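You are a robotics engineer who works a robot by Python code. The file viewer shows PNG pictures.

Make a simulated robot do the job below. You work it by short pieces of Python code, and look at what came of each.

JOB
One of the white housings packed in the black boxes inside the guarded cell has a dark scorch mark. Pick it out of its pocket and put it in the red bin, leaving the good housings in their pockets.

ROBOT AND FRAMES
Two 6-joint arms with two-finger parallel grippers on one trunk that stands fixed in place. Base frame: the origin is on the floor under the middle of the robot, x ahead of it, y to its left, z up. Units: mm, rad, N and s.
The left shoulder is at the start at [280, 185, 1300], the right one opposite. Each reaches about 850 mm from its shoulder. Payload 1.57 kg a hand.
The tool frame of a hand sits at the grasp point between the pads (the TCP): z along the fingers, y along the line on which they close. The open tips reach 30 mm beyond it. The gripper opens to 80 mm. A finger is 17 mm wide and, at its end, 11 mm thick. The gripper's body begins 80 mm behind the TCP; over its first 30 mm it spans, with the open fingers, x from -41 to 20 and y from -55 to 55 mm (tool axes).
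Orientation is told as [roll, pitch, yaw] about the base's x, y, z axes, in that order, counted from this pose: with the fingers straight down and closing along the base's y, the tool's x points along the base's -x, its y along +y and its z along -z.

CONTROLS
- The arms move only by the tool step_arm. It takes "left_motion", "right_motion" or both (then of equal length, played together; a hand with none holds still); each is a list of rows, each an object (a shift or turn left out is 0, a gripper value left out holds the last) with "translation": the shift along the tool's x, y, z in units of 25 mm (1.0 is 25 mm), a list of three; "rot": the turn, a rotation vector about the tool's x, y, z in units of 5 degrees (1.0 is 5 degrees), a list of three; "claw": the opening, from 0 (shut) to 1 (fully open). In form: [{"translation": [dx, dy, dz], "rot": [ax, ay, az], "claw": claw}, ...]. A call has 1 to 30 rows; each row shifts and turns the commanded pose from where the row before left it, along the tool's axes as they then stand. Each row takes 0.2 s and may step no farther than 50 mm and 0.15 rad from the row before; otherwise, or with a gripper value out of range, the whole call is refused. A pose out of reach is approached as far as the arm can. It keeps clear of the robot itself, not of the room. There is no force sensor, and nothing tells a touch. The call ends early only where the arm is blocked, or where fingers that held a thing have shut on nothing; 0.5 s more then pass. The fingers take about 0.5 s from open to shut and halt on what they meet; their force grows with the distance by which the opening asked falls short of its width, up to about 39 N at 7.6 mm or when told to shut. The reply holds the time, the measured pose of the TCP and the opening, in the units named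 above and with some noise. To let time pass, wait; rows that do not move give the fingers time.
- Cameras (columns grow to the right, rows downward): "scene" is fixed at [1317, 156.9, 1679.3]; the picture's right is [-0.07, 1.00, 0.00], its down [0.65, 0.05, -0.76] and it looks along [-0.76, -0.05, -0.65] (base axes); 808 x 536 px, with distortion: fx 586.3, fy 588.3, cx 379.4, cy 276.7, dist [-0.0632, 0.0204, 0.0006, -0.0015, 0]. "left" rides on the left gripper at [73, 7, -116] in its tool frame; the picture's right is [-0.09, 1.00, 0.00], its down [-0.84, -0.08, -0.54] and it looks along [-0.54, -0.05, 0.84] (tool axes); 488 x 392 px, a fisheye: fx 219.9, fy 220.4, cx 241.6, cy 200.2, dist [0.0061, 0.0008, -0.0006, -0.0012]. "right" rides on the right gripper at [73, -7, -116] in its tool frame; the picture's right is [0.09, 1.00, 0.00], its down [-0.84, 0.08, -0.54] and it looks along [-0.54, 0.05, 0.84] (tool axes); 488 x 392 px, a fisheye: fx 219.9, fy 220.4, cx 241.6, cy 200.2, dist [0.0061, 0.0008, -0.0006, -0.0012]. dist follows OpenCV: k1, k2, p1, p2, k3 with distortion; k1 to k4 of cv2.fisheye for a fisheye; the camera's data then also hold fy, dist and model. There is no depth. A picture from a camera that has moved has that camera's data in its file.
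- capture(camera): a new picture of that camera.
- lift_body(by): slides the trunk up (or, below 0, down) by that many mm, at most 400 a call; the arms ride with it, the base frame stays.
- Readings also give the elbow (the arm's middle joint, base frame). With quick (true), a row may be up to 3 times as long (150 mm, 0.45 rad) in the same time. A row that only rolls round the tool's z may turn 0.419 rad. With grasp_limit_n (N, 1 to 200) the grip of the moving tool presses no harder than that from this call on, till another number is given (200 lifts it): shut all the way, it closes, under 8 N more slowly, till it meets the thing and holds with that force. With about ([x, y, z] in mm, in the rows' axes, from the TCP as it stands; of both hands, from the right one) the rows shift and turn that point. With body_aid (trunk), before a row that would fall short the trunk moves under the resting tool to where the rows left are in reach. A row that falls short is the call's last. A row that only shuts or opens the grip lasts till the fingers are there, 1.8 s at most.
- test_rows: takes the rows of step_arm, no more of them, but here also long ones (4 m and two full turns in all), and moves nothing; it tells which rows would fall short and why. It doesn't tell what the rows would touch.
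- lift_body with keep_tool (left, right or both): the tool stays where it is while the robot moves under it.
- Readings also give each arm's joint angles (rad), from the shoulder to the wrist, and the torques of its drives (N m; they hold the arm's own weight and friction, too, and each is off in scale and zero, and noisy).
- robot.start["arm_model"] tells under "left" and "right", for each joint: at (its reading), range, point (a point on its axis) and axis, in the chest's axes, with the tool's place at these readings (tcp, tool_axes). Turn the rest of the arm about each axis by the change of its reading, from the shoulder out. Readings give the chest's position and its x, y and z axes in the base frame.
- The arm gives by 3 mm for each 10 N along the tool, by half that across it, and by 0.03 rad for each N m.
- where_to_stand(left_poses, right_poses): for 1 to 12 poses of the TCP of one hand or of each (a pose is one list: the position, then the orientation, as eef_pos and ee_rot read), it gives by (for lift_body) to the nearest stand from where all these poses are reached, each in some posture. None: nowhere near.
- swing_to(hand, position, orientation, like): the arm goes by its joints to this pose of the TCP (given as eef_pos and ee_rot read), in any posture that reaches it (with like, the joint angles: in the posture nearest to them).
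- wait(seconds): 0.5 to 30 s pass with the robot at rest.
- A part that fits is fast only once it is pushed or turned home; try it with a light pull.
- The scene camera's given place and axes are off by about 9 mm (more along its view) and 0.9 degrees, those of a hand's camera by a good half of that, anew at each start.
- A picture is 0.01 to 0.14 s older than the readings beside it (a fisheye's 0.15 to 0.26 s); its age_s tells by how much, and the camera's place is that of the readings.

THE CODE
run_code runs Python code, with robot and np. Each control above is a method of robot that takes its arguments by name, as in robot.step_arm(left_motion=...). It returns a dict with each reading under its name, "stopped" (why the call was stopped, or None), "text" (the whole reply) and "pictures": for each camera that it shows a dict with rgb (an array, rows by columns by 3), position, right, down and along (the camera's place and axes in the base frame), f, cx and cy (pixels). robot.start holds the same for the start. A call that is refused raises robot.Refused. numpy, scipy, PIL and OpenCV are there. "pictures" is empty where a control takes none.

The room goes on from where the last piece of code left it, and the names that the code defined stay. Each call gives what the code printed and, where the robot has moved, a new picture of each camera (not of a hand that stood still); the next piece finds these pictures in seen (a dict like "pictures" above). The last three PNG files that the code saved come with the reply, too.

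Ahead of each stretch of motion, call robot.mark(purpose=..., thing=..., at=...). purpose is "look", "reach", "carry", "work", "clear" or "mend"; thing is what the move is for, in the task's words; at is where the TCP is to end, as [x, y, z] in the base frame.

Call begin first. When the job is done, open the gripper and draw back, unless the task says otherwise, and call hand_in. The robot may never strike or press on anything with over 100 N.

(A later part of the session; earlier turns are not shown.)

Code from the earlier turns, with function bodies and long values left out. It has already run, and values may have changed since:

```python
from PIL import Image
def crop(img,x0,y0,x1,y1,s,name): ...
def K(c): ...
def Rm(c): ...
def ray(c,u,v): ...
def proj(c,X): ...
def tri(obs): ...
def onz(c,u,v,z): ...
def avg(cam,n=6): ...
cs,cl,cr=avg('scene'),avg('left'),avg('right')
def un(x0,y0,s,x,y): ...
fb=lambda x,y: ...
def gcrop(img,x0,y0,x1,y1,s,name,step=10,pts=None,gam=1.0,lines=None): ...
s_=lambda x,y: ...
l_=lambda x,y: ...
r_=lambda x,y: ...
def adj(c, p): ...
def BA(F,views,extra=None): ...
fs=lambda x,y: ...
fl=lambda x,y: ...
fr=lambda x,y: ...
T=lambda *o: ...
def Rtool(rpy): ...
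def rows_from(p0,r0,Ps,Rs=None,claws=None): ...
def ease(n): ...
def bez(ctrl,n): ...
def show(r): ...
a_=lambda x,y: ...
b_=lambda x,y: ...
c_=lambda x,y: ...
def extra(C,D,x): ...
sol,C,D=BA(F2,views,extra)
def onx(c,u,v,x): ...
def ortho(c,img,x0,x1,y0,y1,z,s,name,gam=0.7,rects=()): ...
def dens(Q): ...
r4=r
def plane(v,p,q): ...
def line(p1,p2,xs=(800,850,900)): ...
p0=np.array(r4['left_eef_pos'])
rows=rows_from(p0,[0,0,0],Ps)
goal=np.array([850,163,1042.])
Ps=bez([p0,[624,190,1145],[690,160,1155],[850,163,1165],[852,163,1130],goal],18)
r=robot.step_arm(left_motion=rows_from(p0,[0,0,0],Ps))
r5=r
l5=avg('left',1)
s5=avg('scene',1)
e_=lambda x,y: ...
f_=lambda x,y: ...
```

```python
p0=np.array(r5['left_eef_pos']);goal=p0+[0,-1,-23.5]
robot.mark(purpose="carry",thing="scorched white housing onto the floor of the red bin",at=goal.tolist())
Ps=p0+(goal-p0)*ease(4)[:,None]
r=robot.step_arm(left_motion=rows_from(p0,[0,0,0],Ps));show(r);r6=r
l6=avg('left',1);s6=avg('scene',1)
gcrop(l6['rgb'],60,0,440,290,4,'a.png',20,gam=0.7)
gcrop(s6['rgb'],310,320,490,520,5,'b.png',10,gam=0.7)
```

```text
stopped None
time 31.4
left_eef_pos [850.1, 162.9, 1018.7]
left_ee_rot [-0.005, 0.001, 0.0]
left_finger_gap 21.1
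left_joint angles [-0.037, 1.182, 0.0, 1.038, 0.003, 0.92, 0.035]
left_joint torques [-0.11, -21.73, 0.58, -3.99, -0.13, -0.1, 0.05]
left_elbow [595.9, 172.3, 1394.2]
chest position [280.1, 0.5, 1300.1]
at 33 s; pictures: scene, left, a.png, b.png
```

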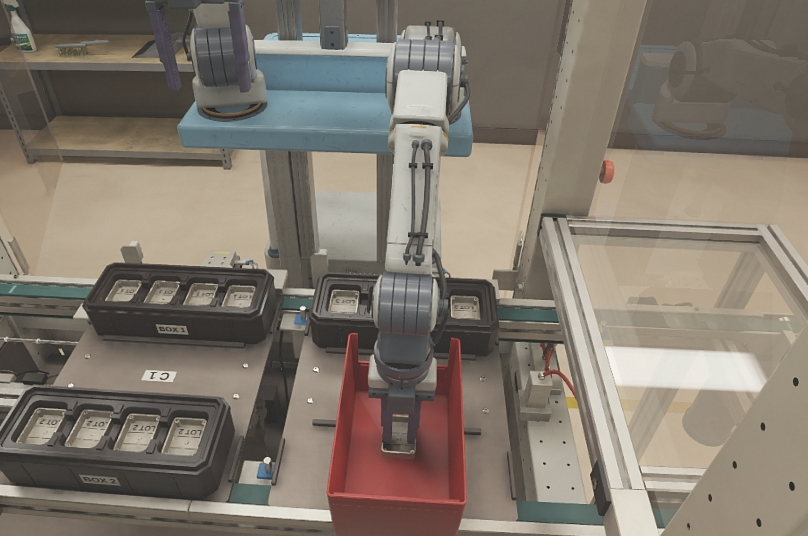

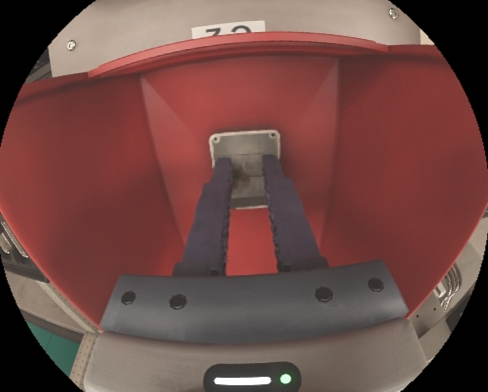

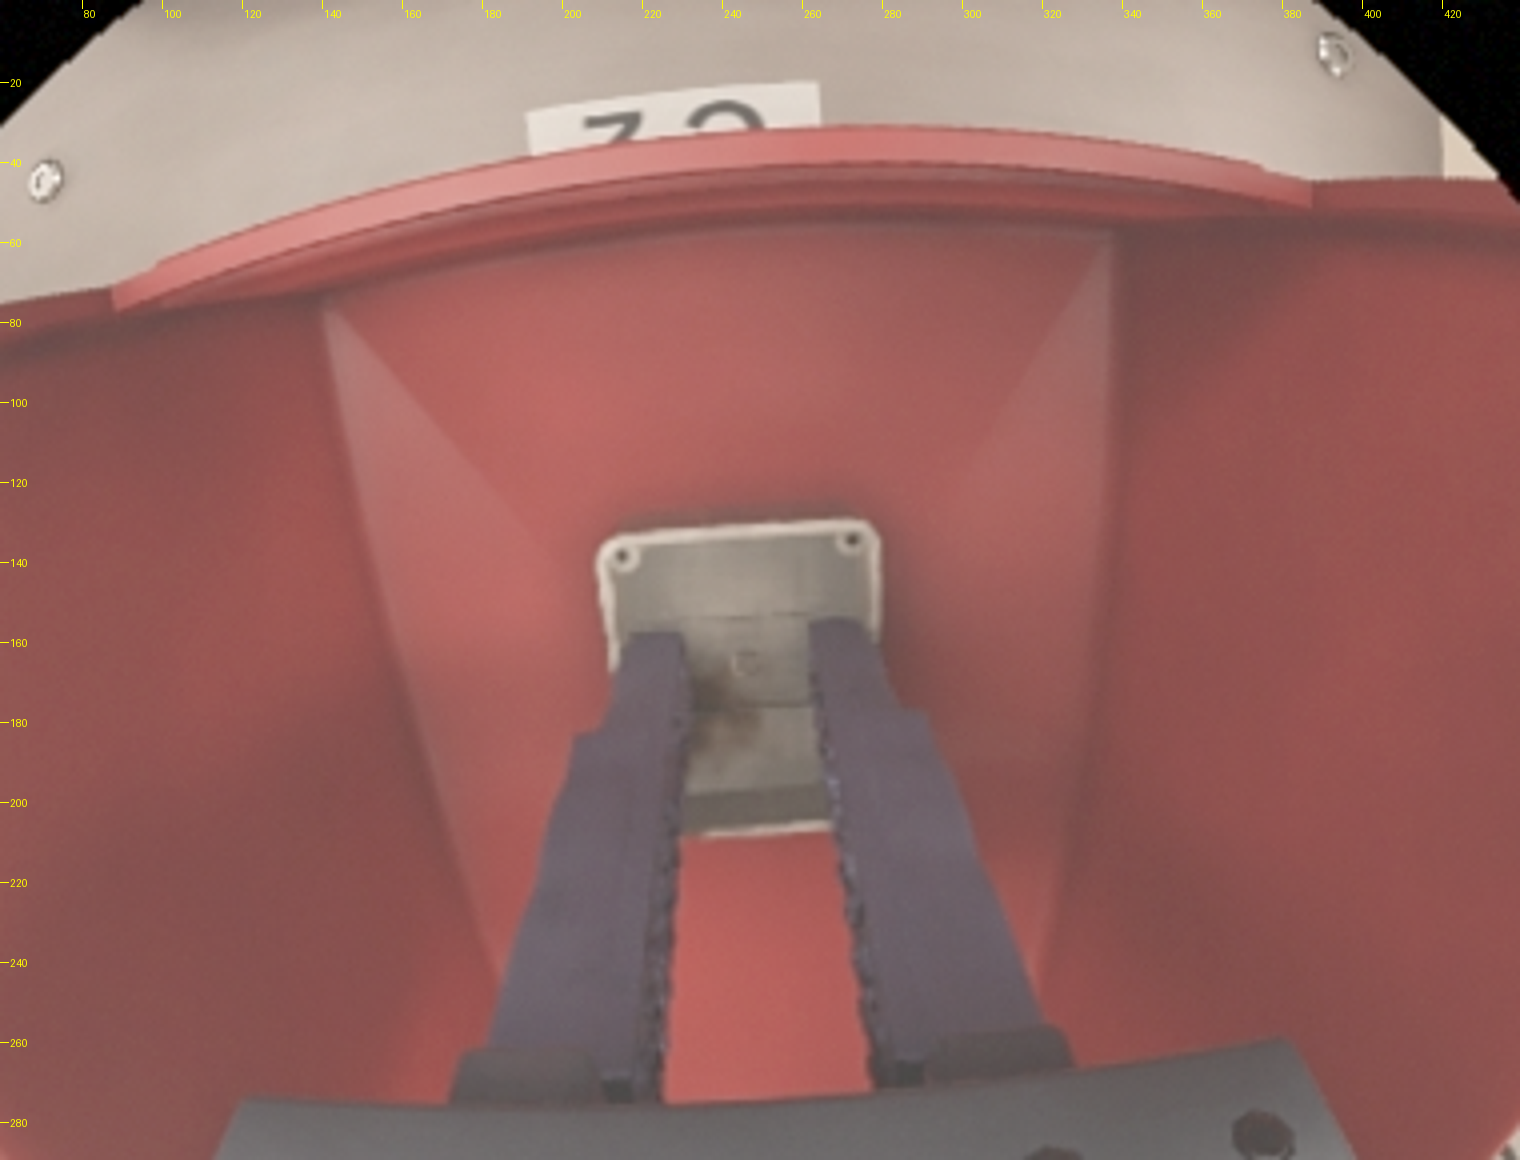

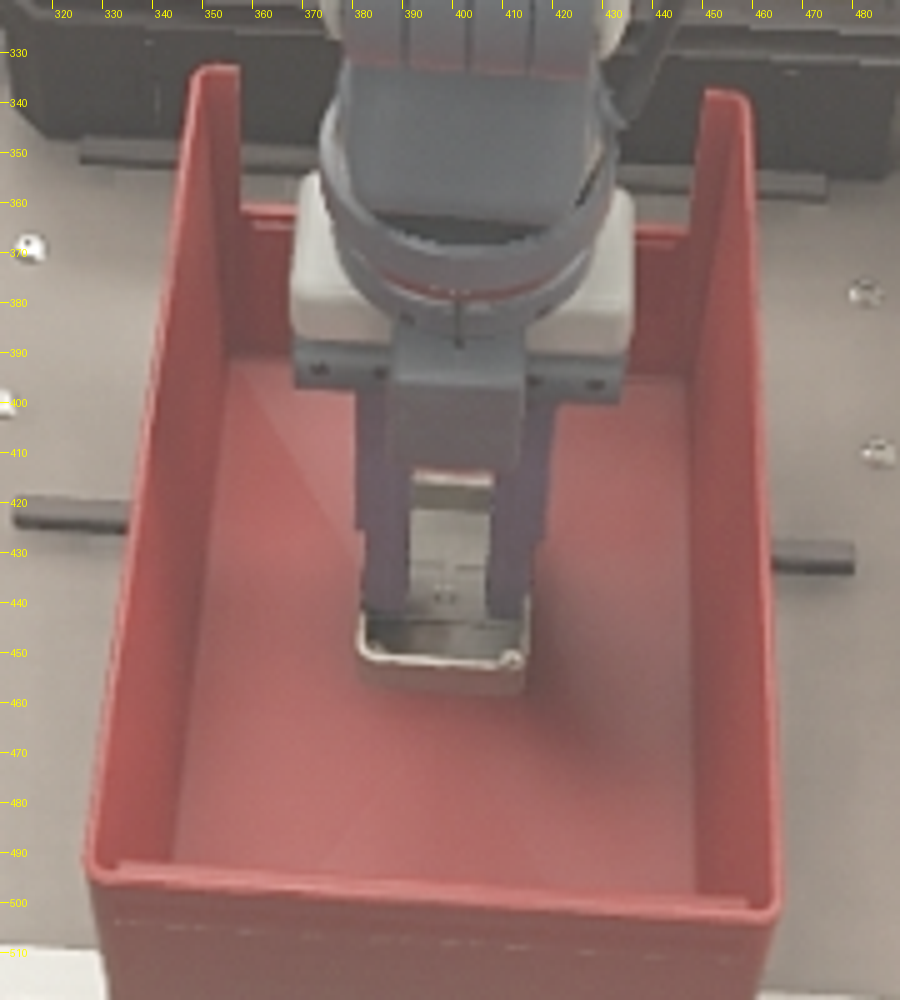

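```python
goal=np.array([740,185,1270.])
robot.mark(purpose="clear",thing="scorched white housing in the red bin",at=goal.tolist())
r=robot.step_arm(left_motion=[{'claw':0.17}]);show(r)
if r['left_finger_gap']<16:
    p0=np.array(r['left_eef_pos']);n=13
    Ps=bez([p0,p0+[0,0,110],p0+[0,0,200],goal],n)
    cl_=[0.17+0.83*float(np.clip((q[2]-1150)/90,0,1)) for q in Ps]
    r=robot.step_arm(left_motion=rows_from(p0,[0,0,0],Ps,None,cl_));show(r)
l7=avg('left',2);s7=avg('scene',2)
gcrop(l7['rgb'],0,20,420,290,3.5,'a.png',20,gam=0.8)
gcrop(s7['rgb'],0,240,540,536,2.8,'b.png',20,gam=0.8)
d=np.abs(s7['rgb'].astype(int)-cs['rgb'].astype(int)).clip(0,63).astype(np.uint8)*4
Image.fromarray(d).save('c.png')
```

```text
stopped None
time 34.1
left_eef_pos [849.8, 162.9, 1017.9]
left_ee_rot [-0.003, 0.003, 0.0]
left_finger_gap 12.9
left_joint angles [-0.038, 1.185, 0.0, 1.035, 0.002, 0.925, 0.038]
left_joint torques [0.07, -21.27, 0.57, -3.69, 0.06, -0.09, -0.02]
left_elbow [597.2, 171.9, 1391.8]
chest position [280.0, 0.5, 1300.1]
stopped None
time 37.4
left_eef_pos [741.3, 185.2, 1269.9]
left_ee_rot [-0.001, 0.004, 0.001]
left_finger_gap 79.7
left_joint angles [0.002, 0.468, 0.0, 1.51, 0.003, 1.168, -0.002]
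left_joint torques [-0.18, -16.42, 0.71, -4.29, -0.04, 0.1, 0.03]
left_elbow [459.0, 186.2, 1576.3]
chest position [280.1, 0.5, 1300.0]
at 37 s; pictures: scene, left, a.png, b.png, c.png
```

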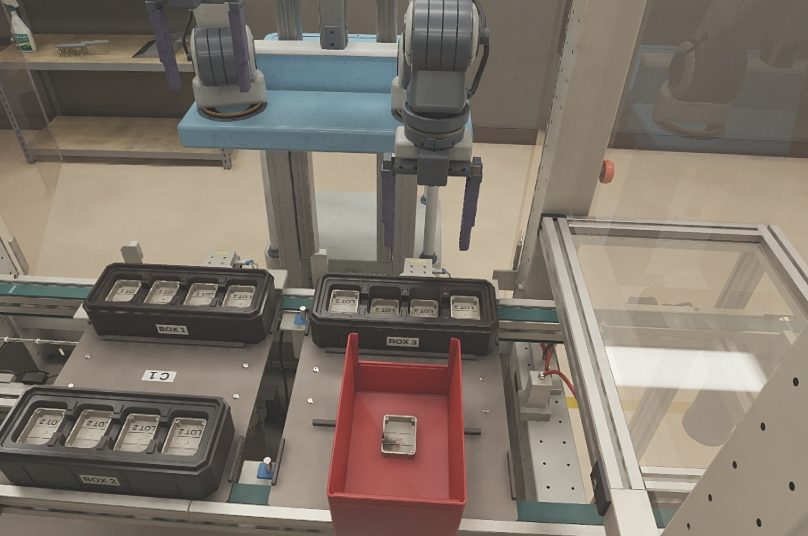

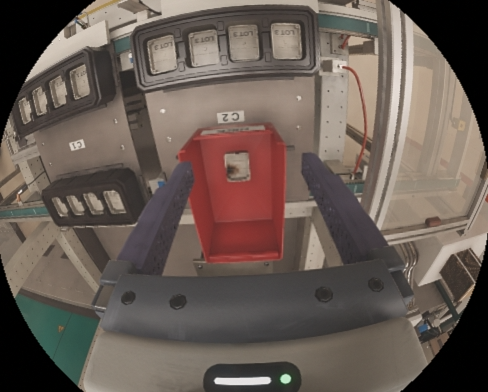

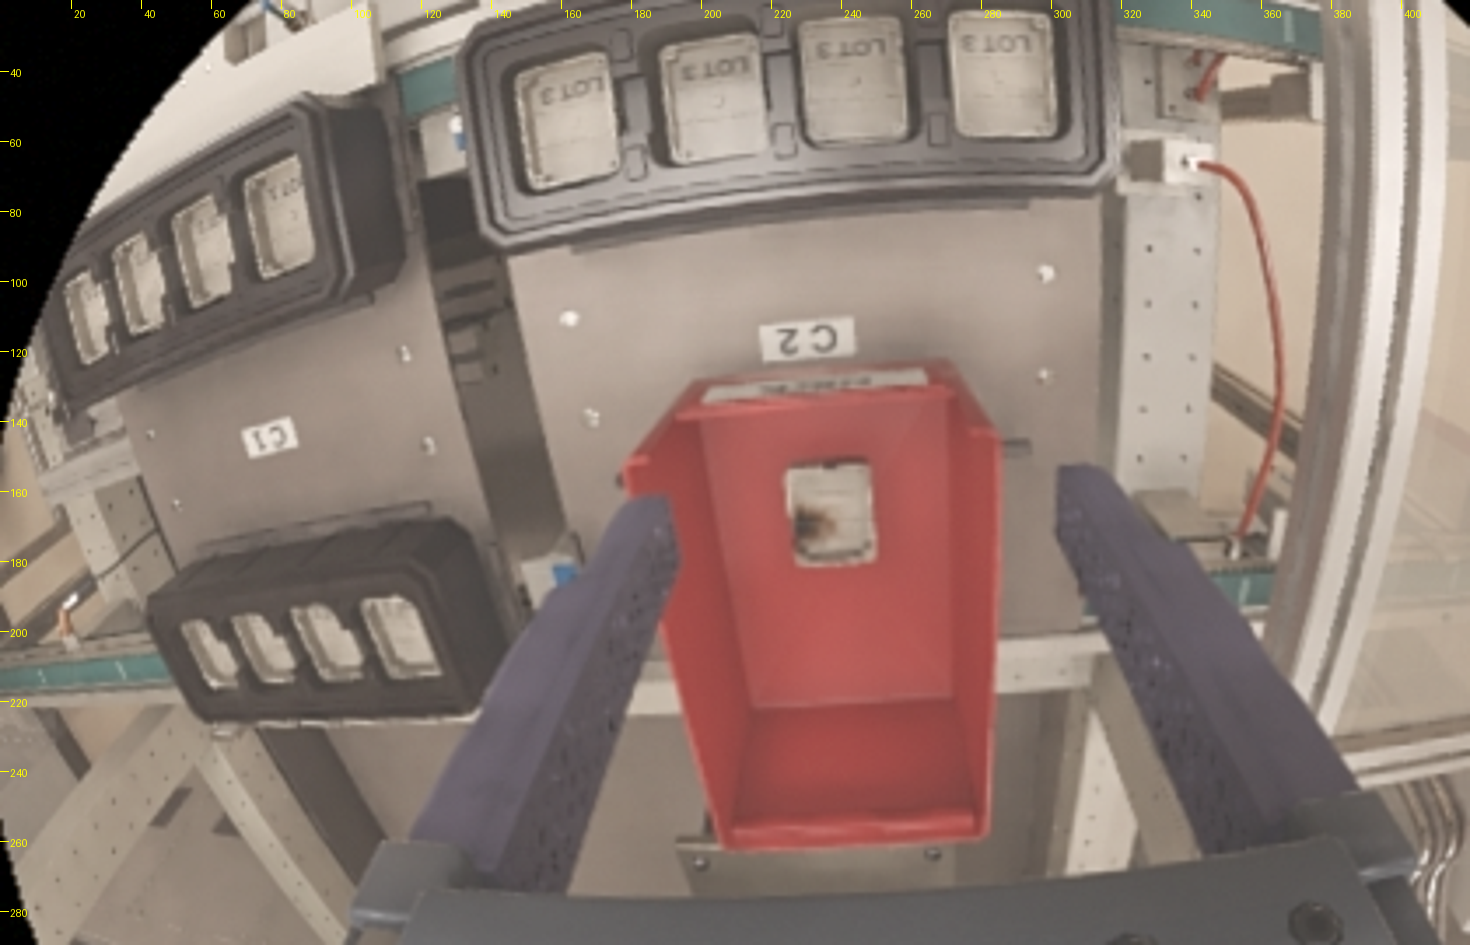

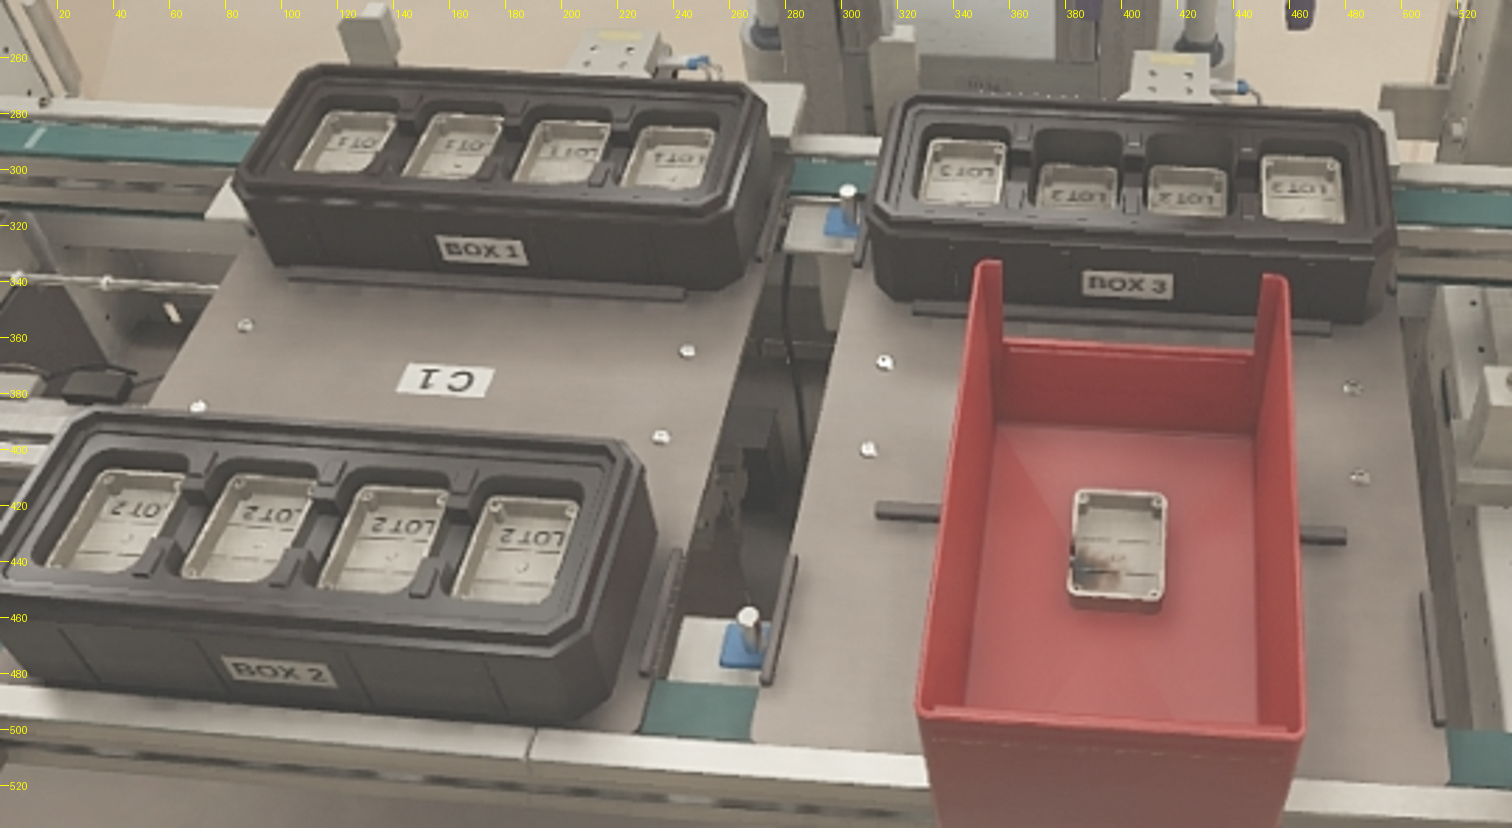

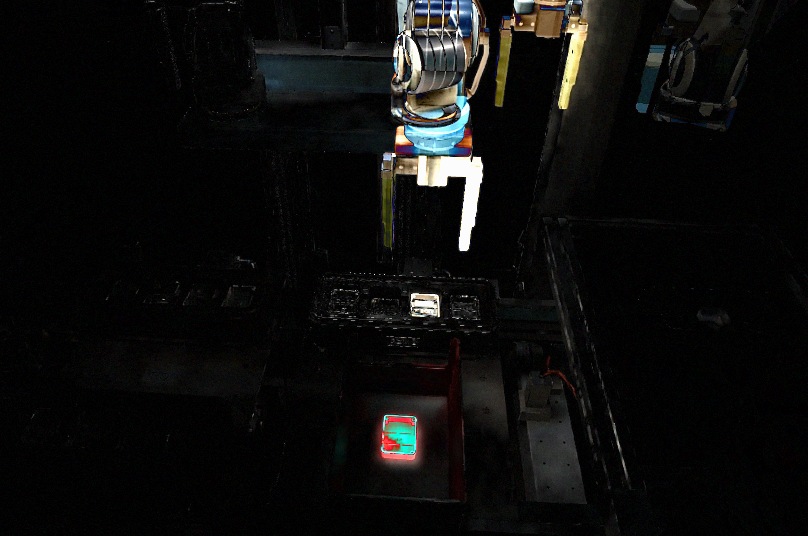

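Request:
hand_in()

```text
Handed in.
```

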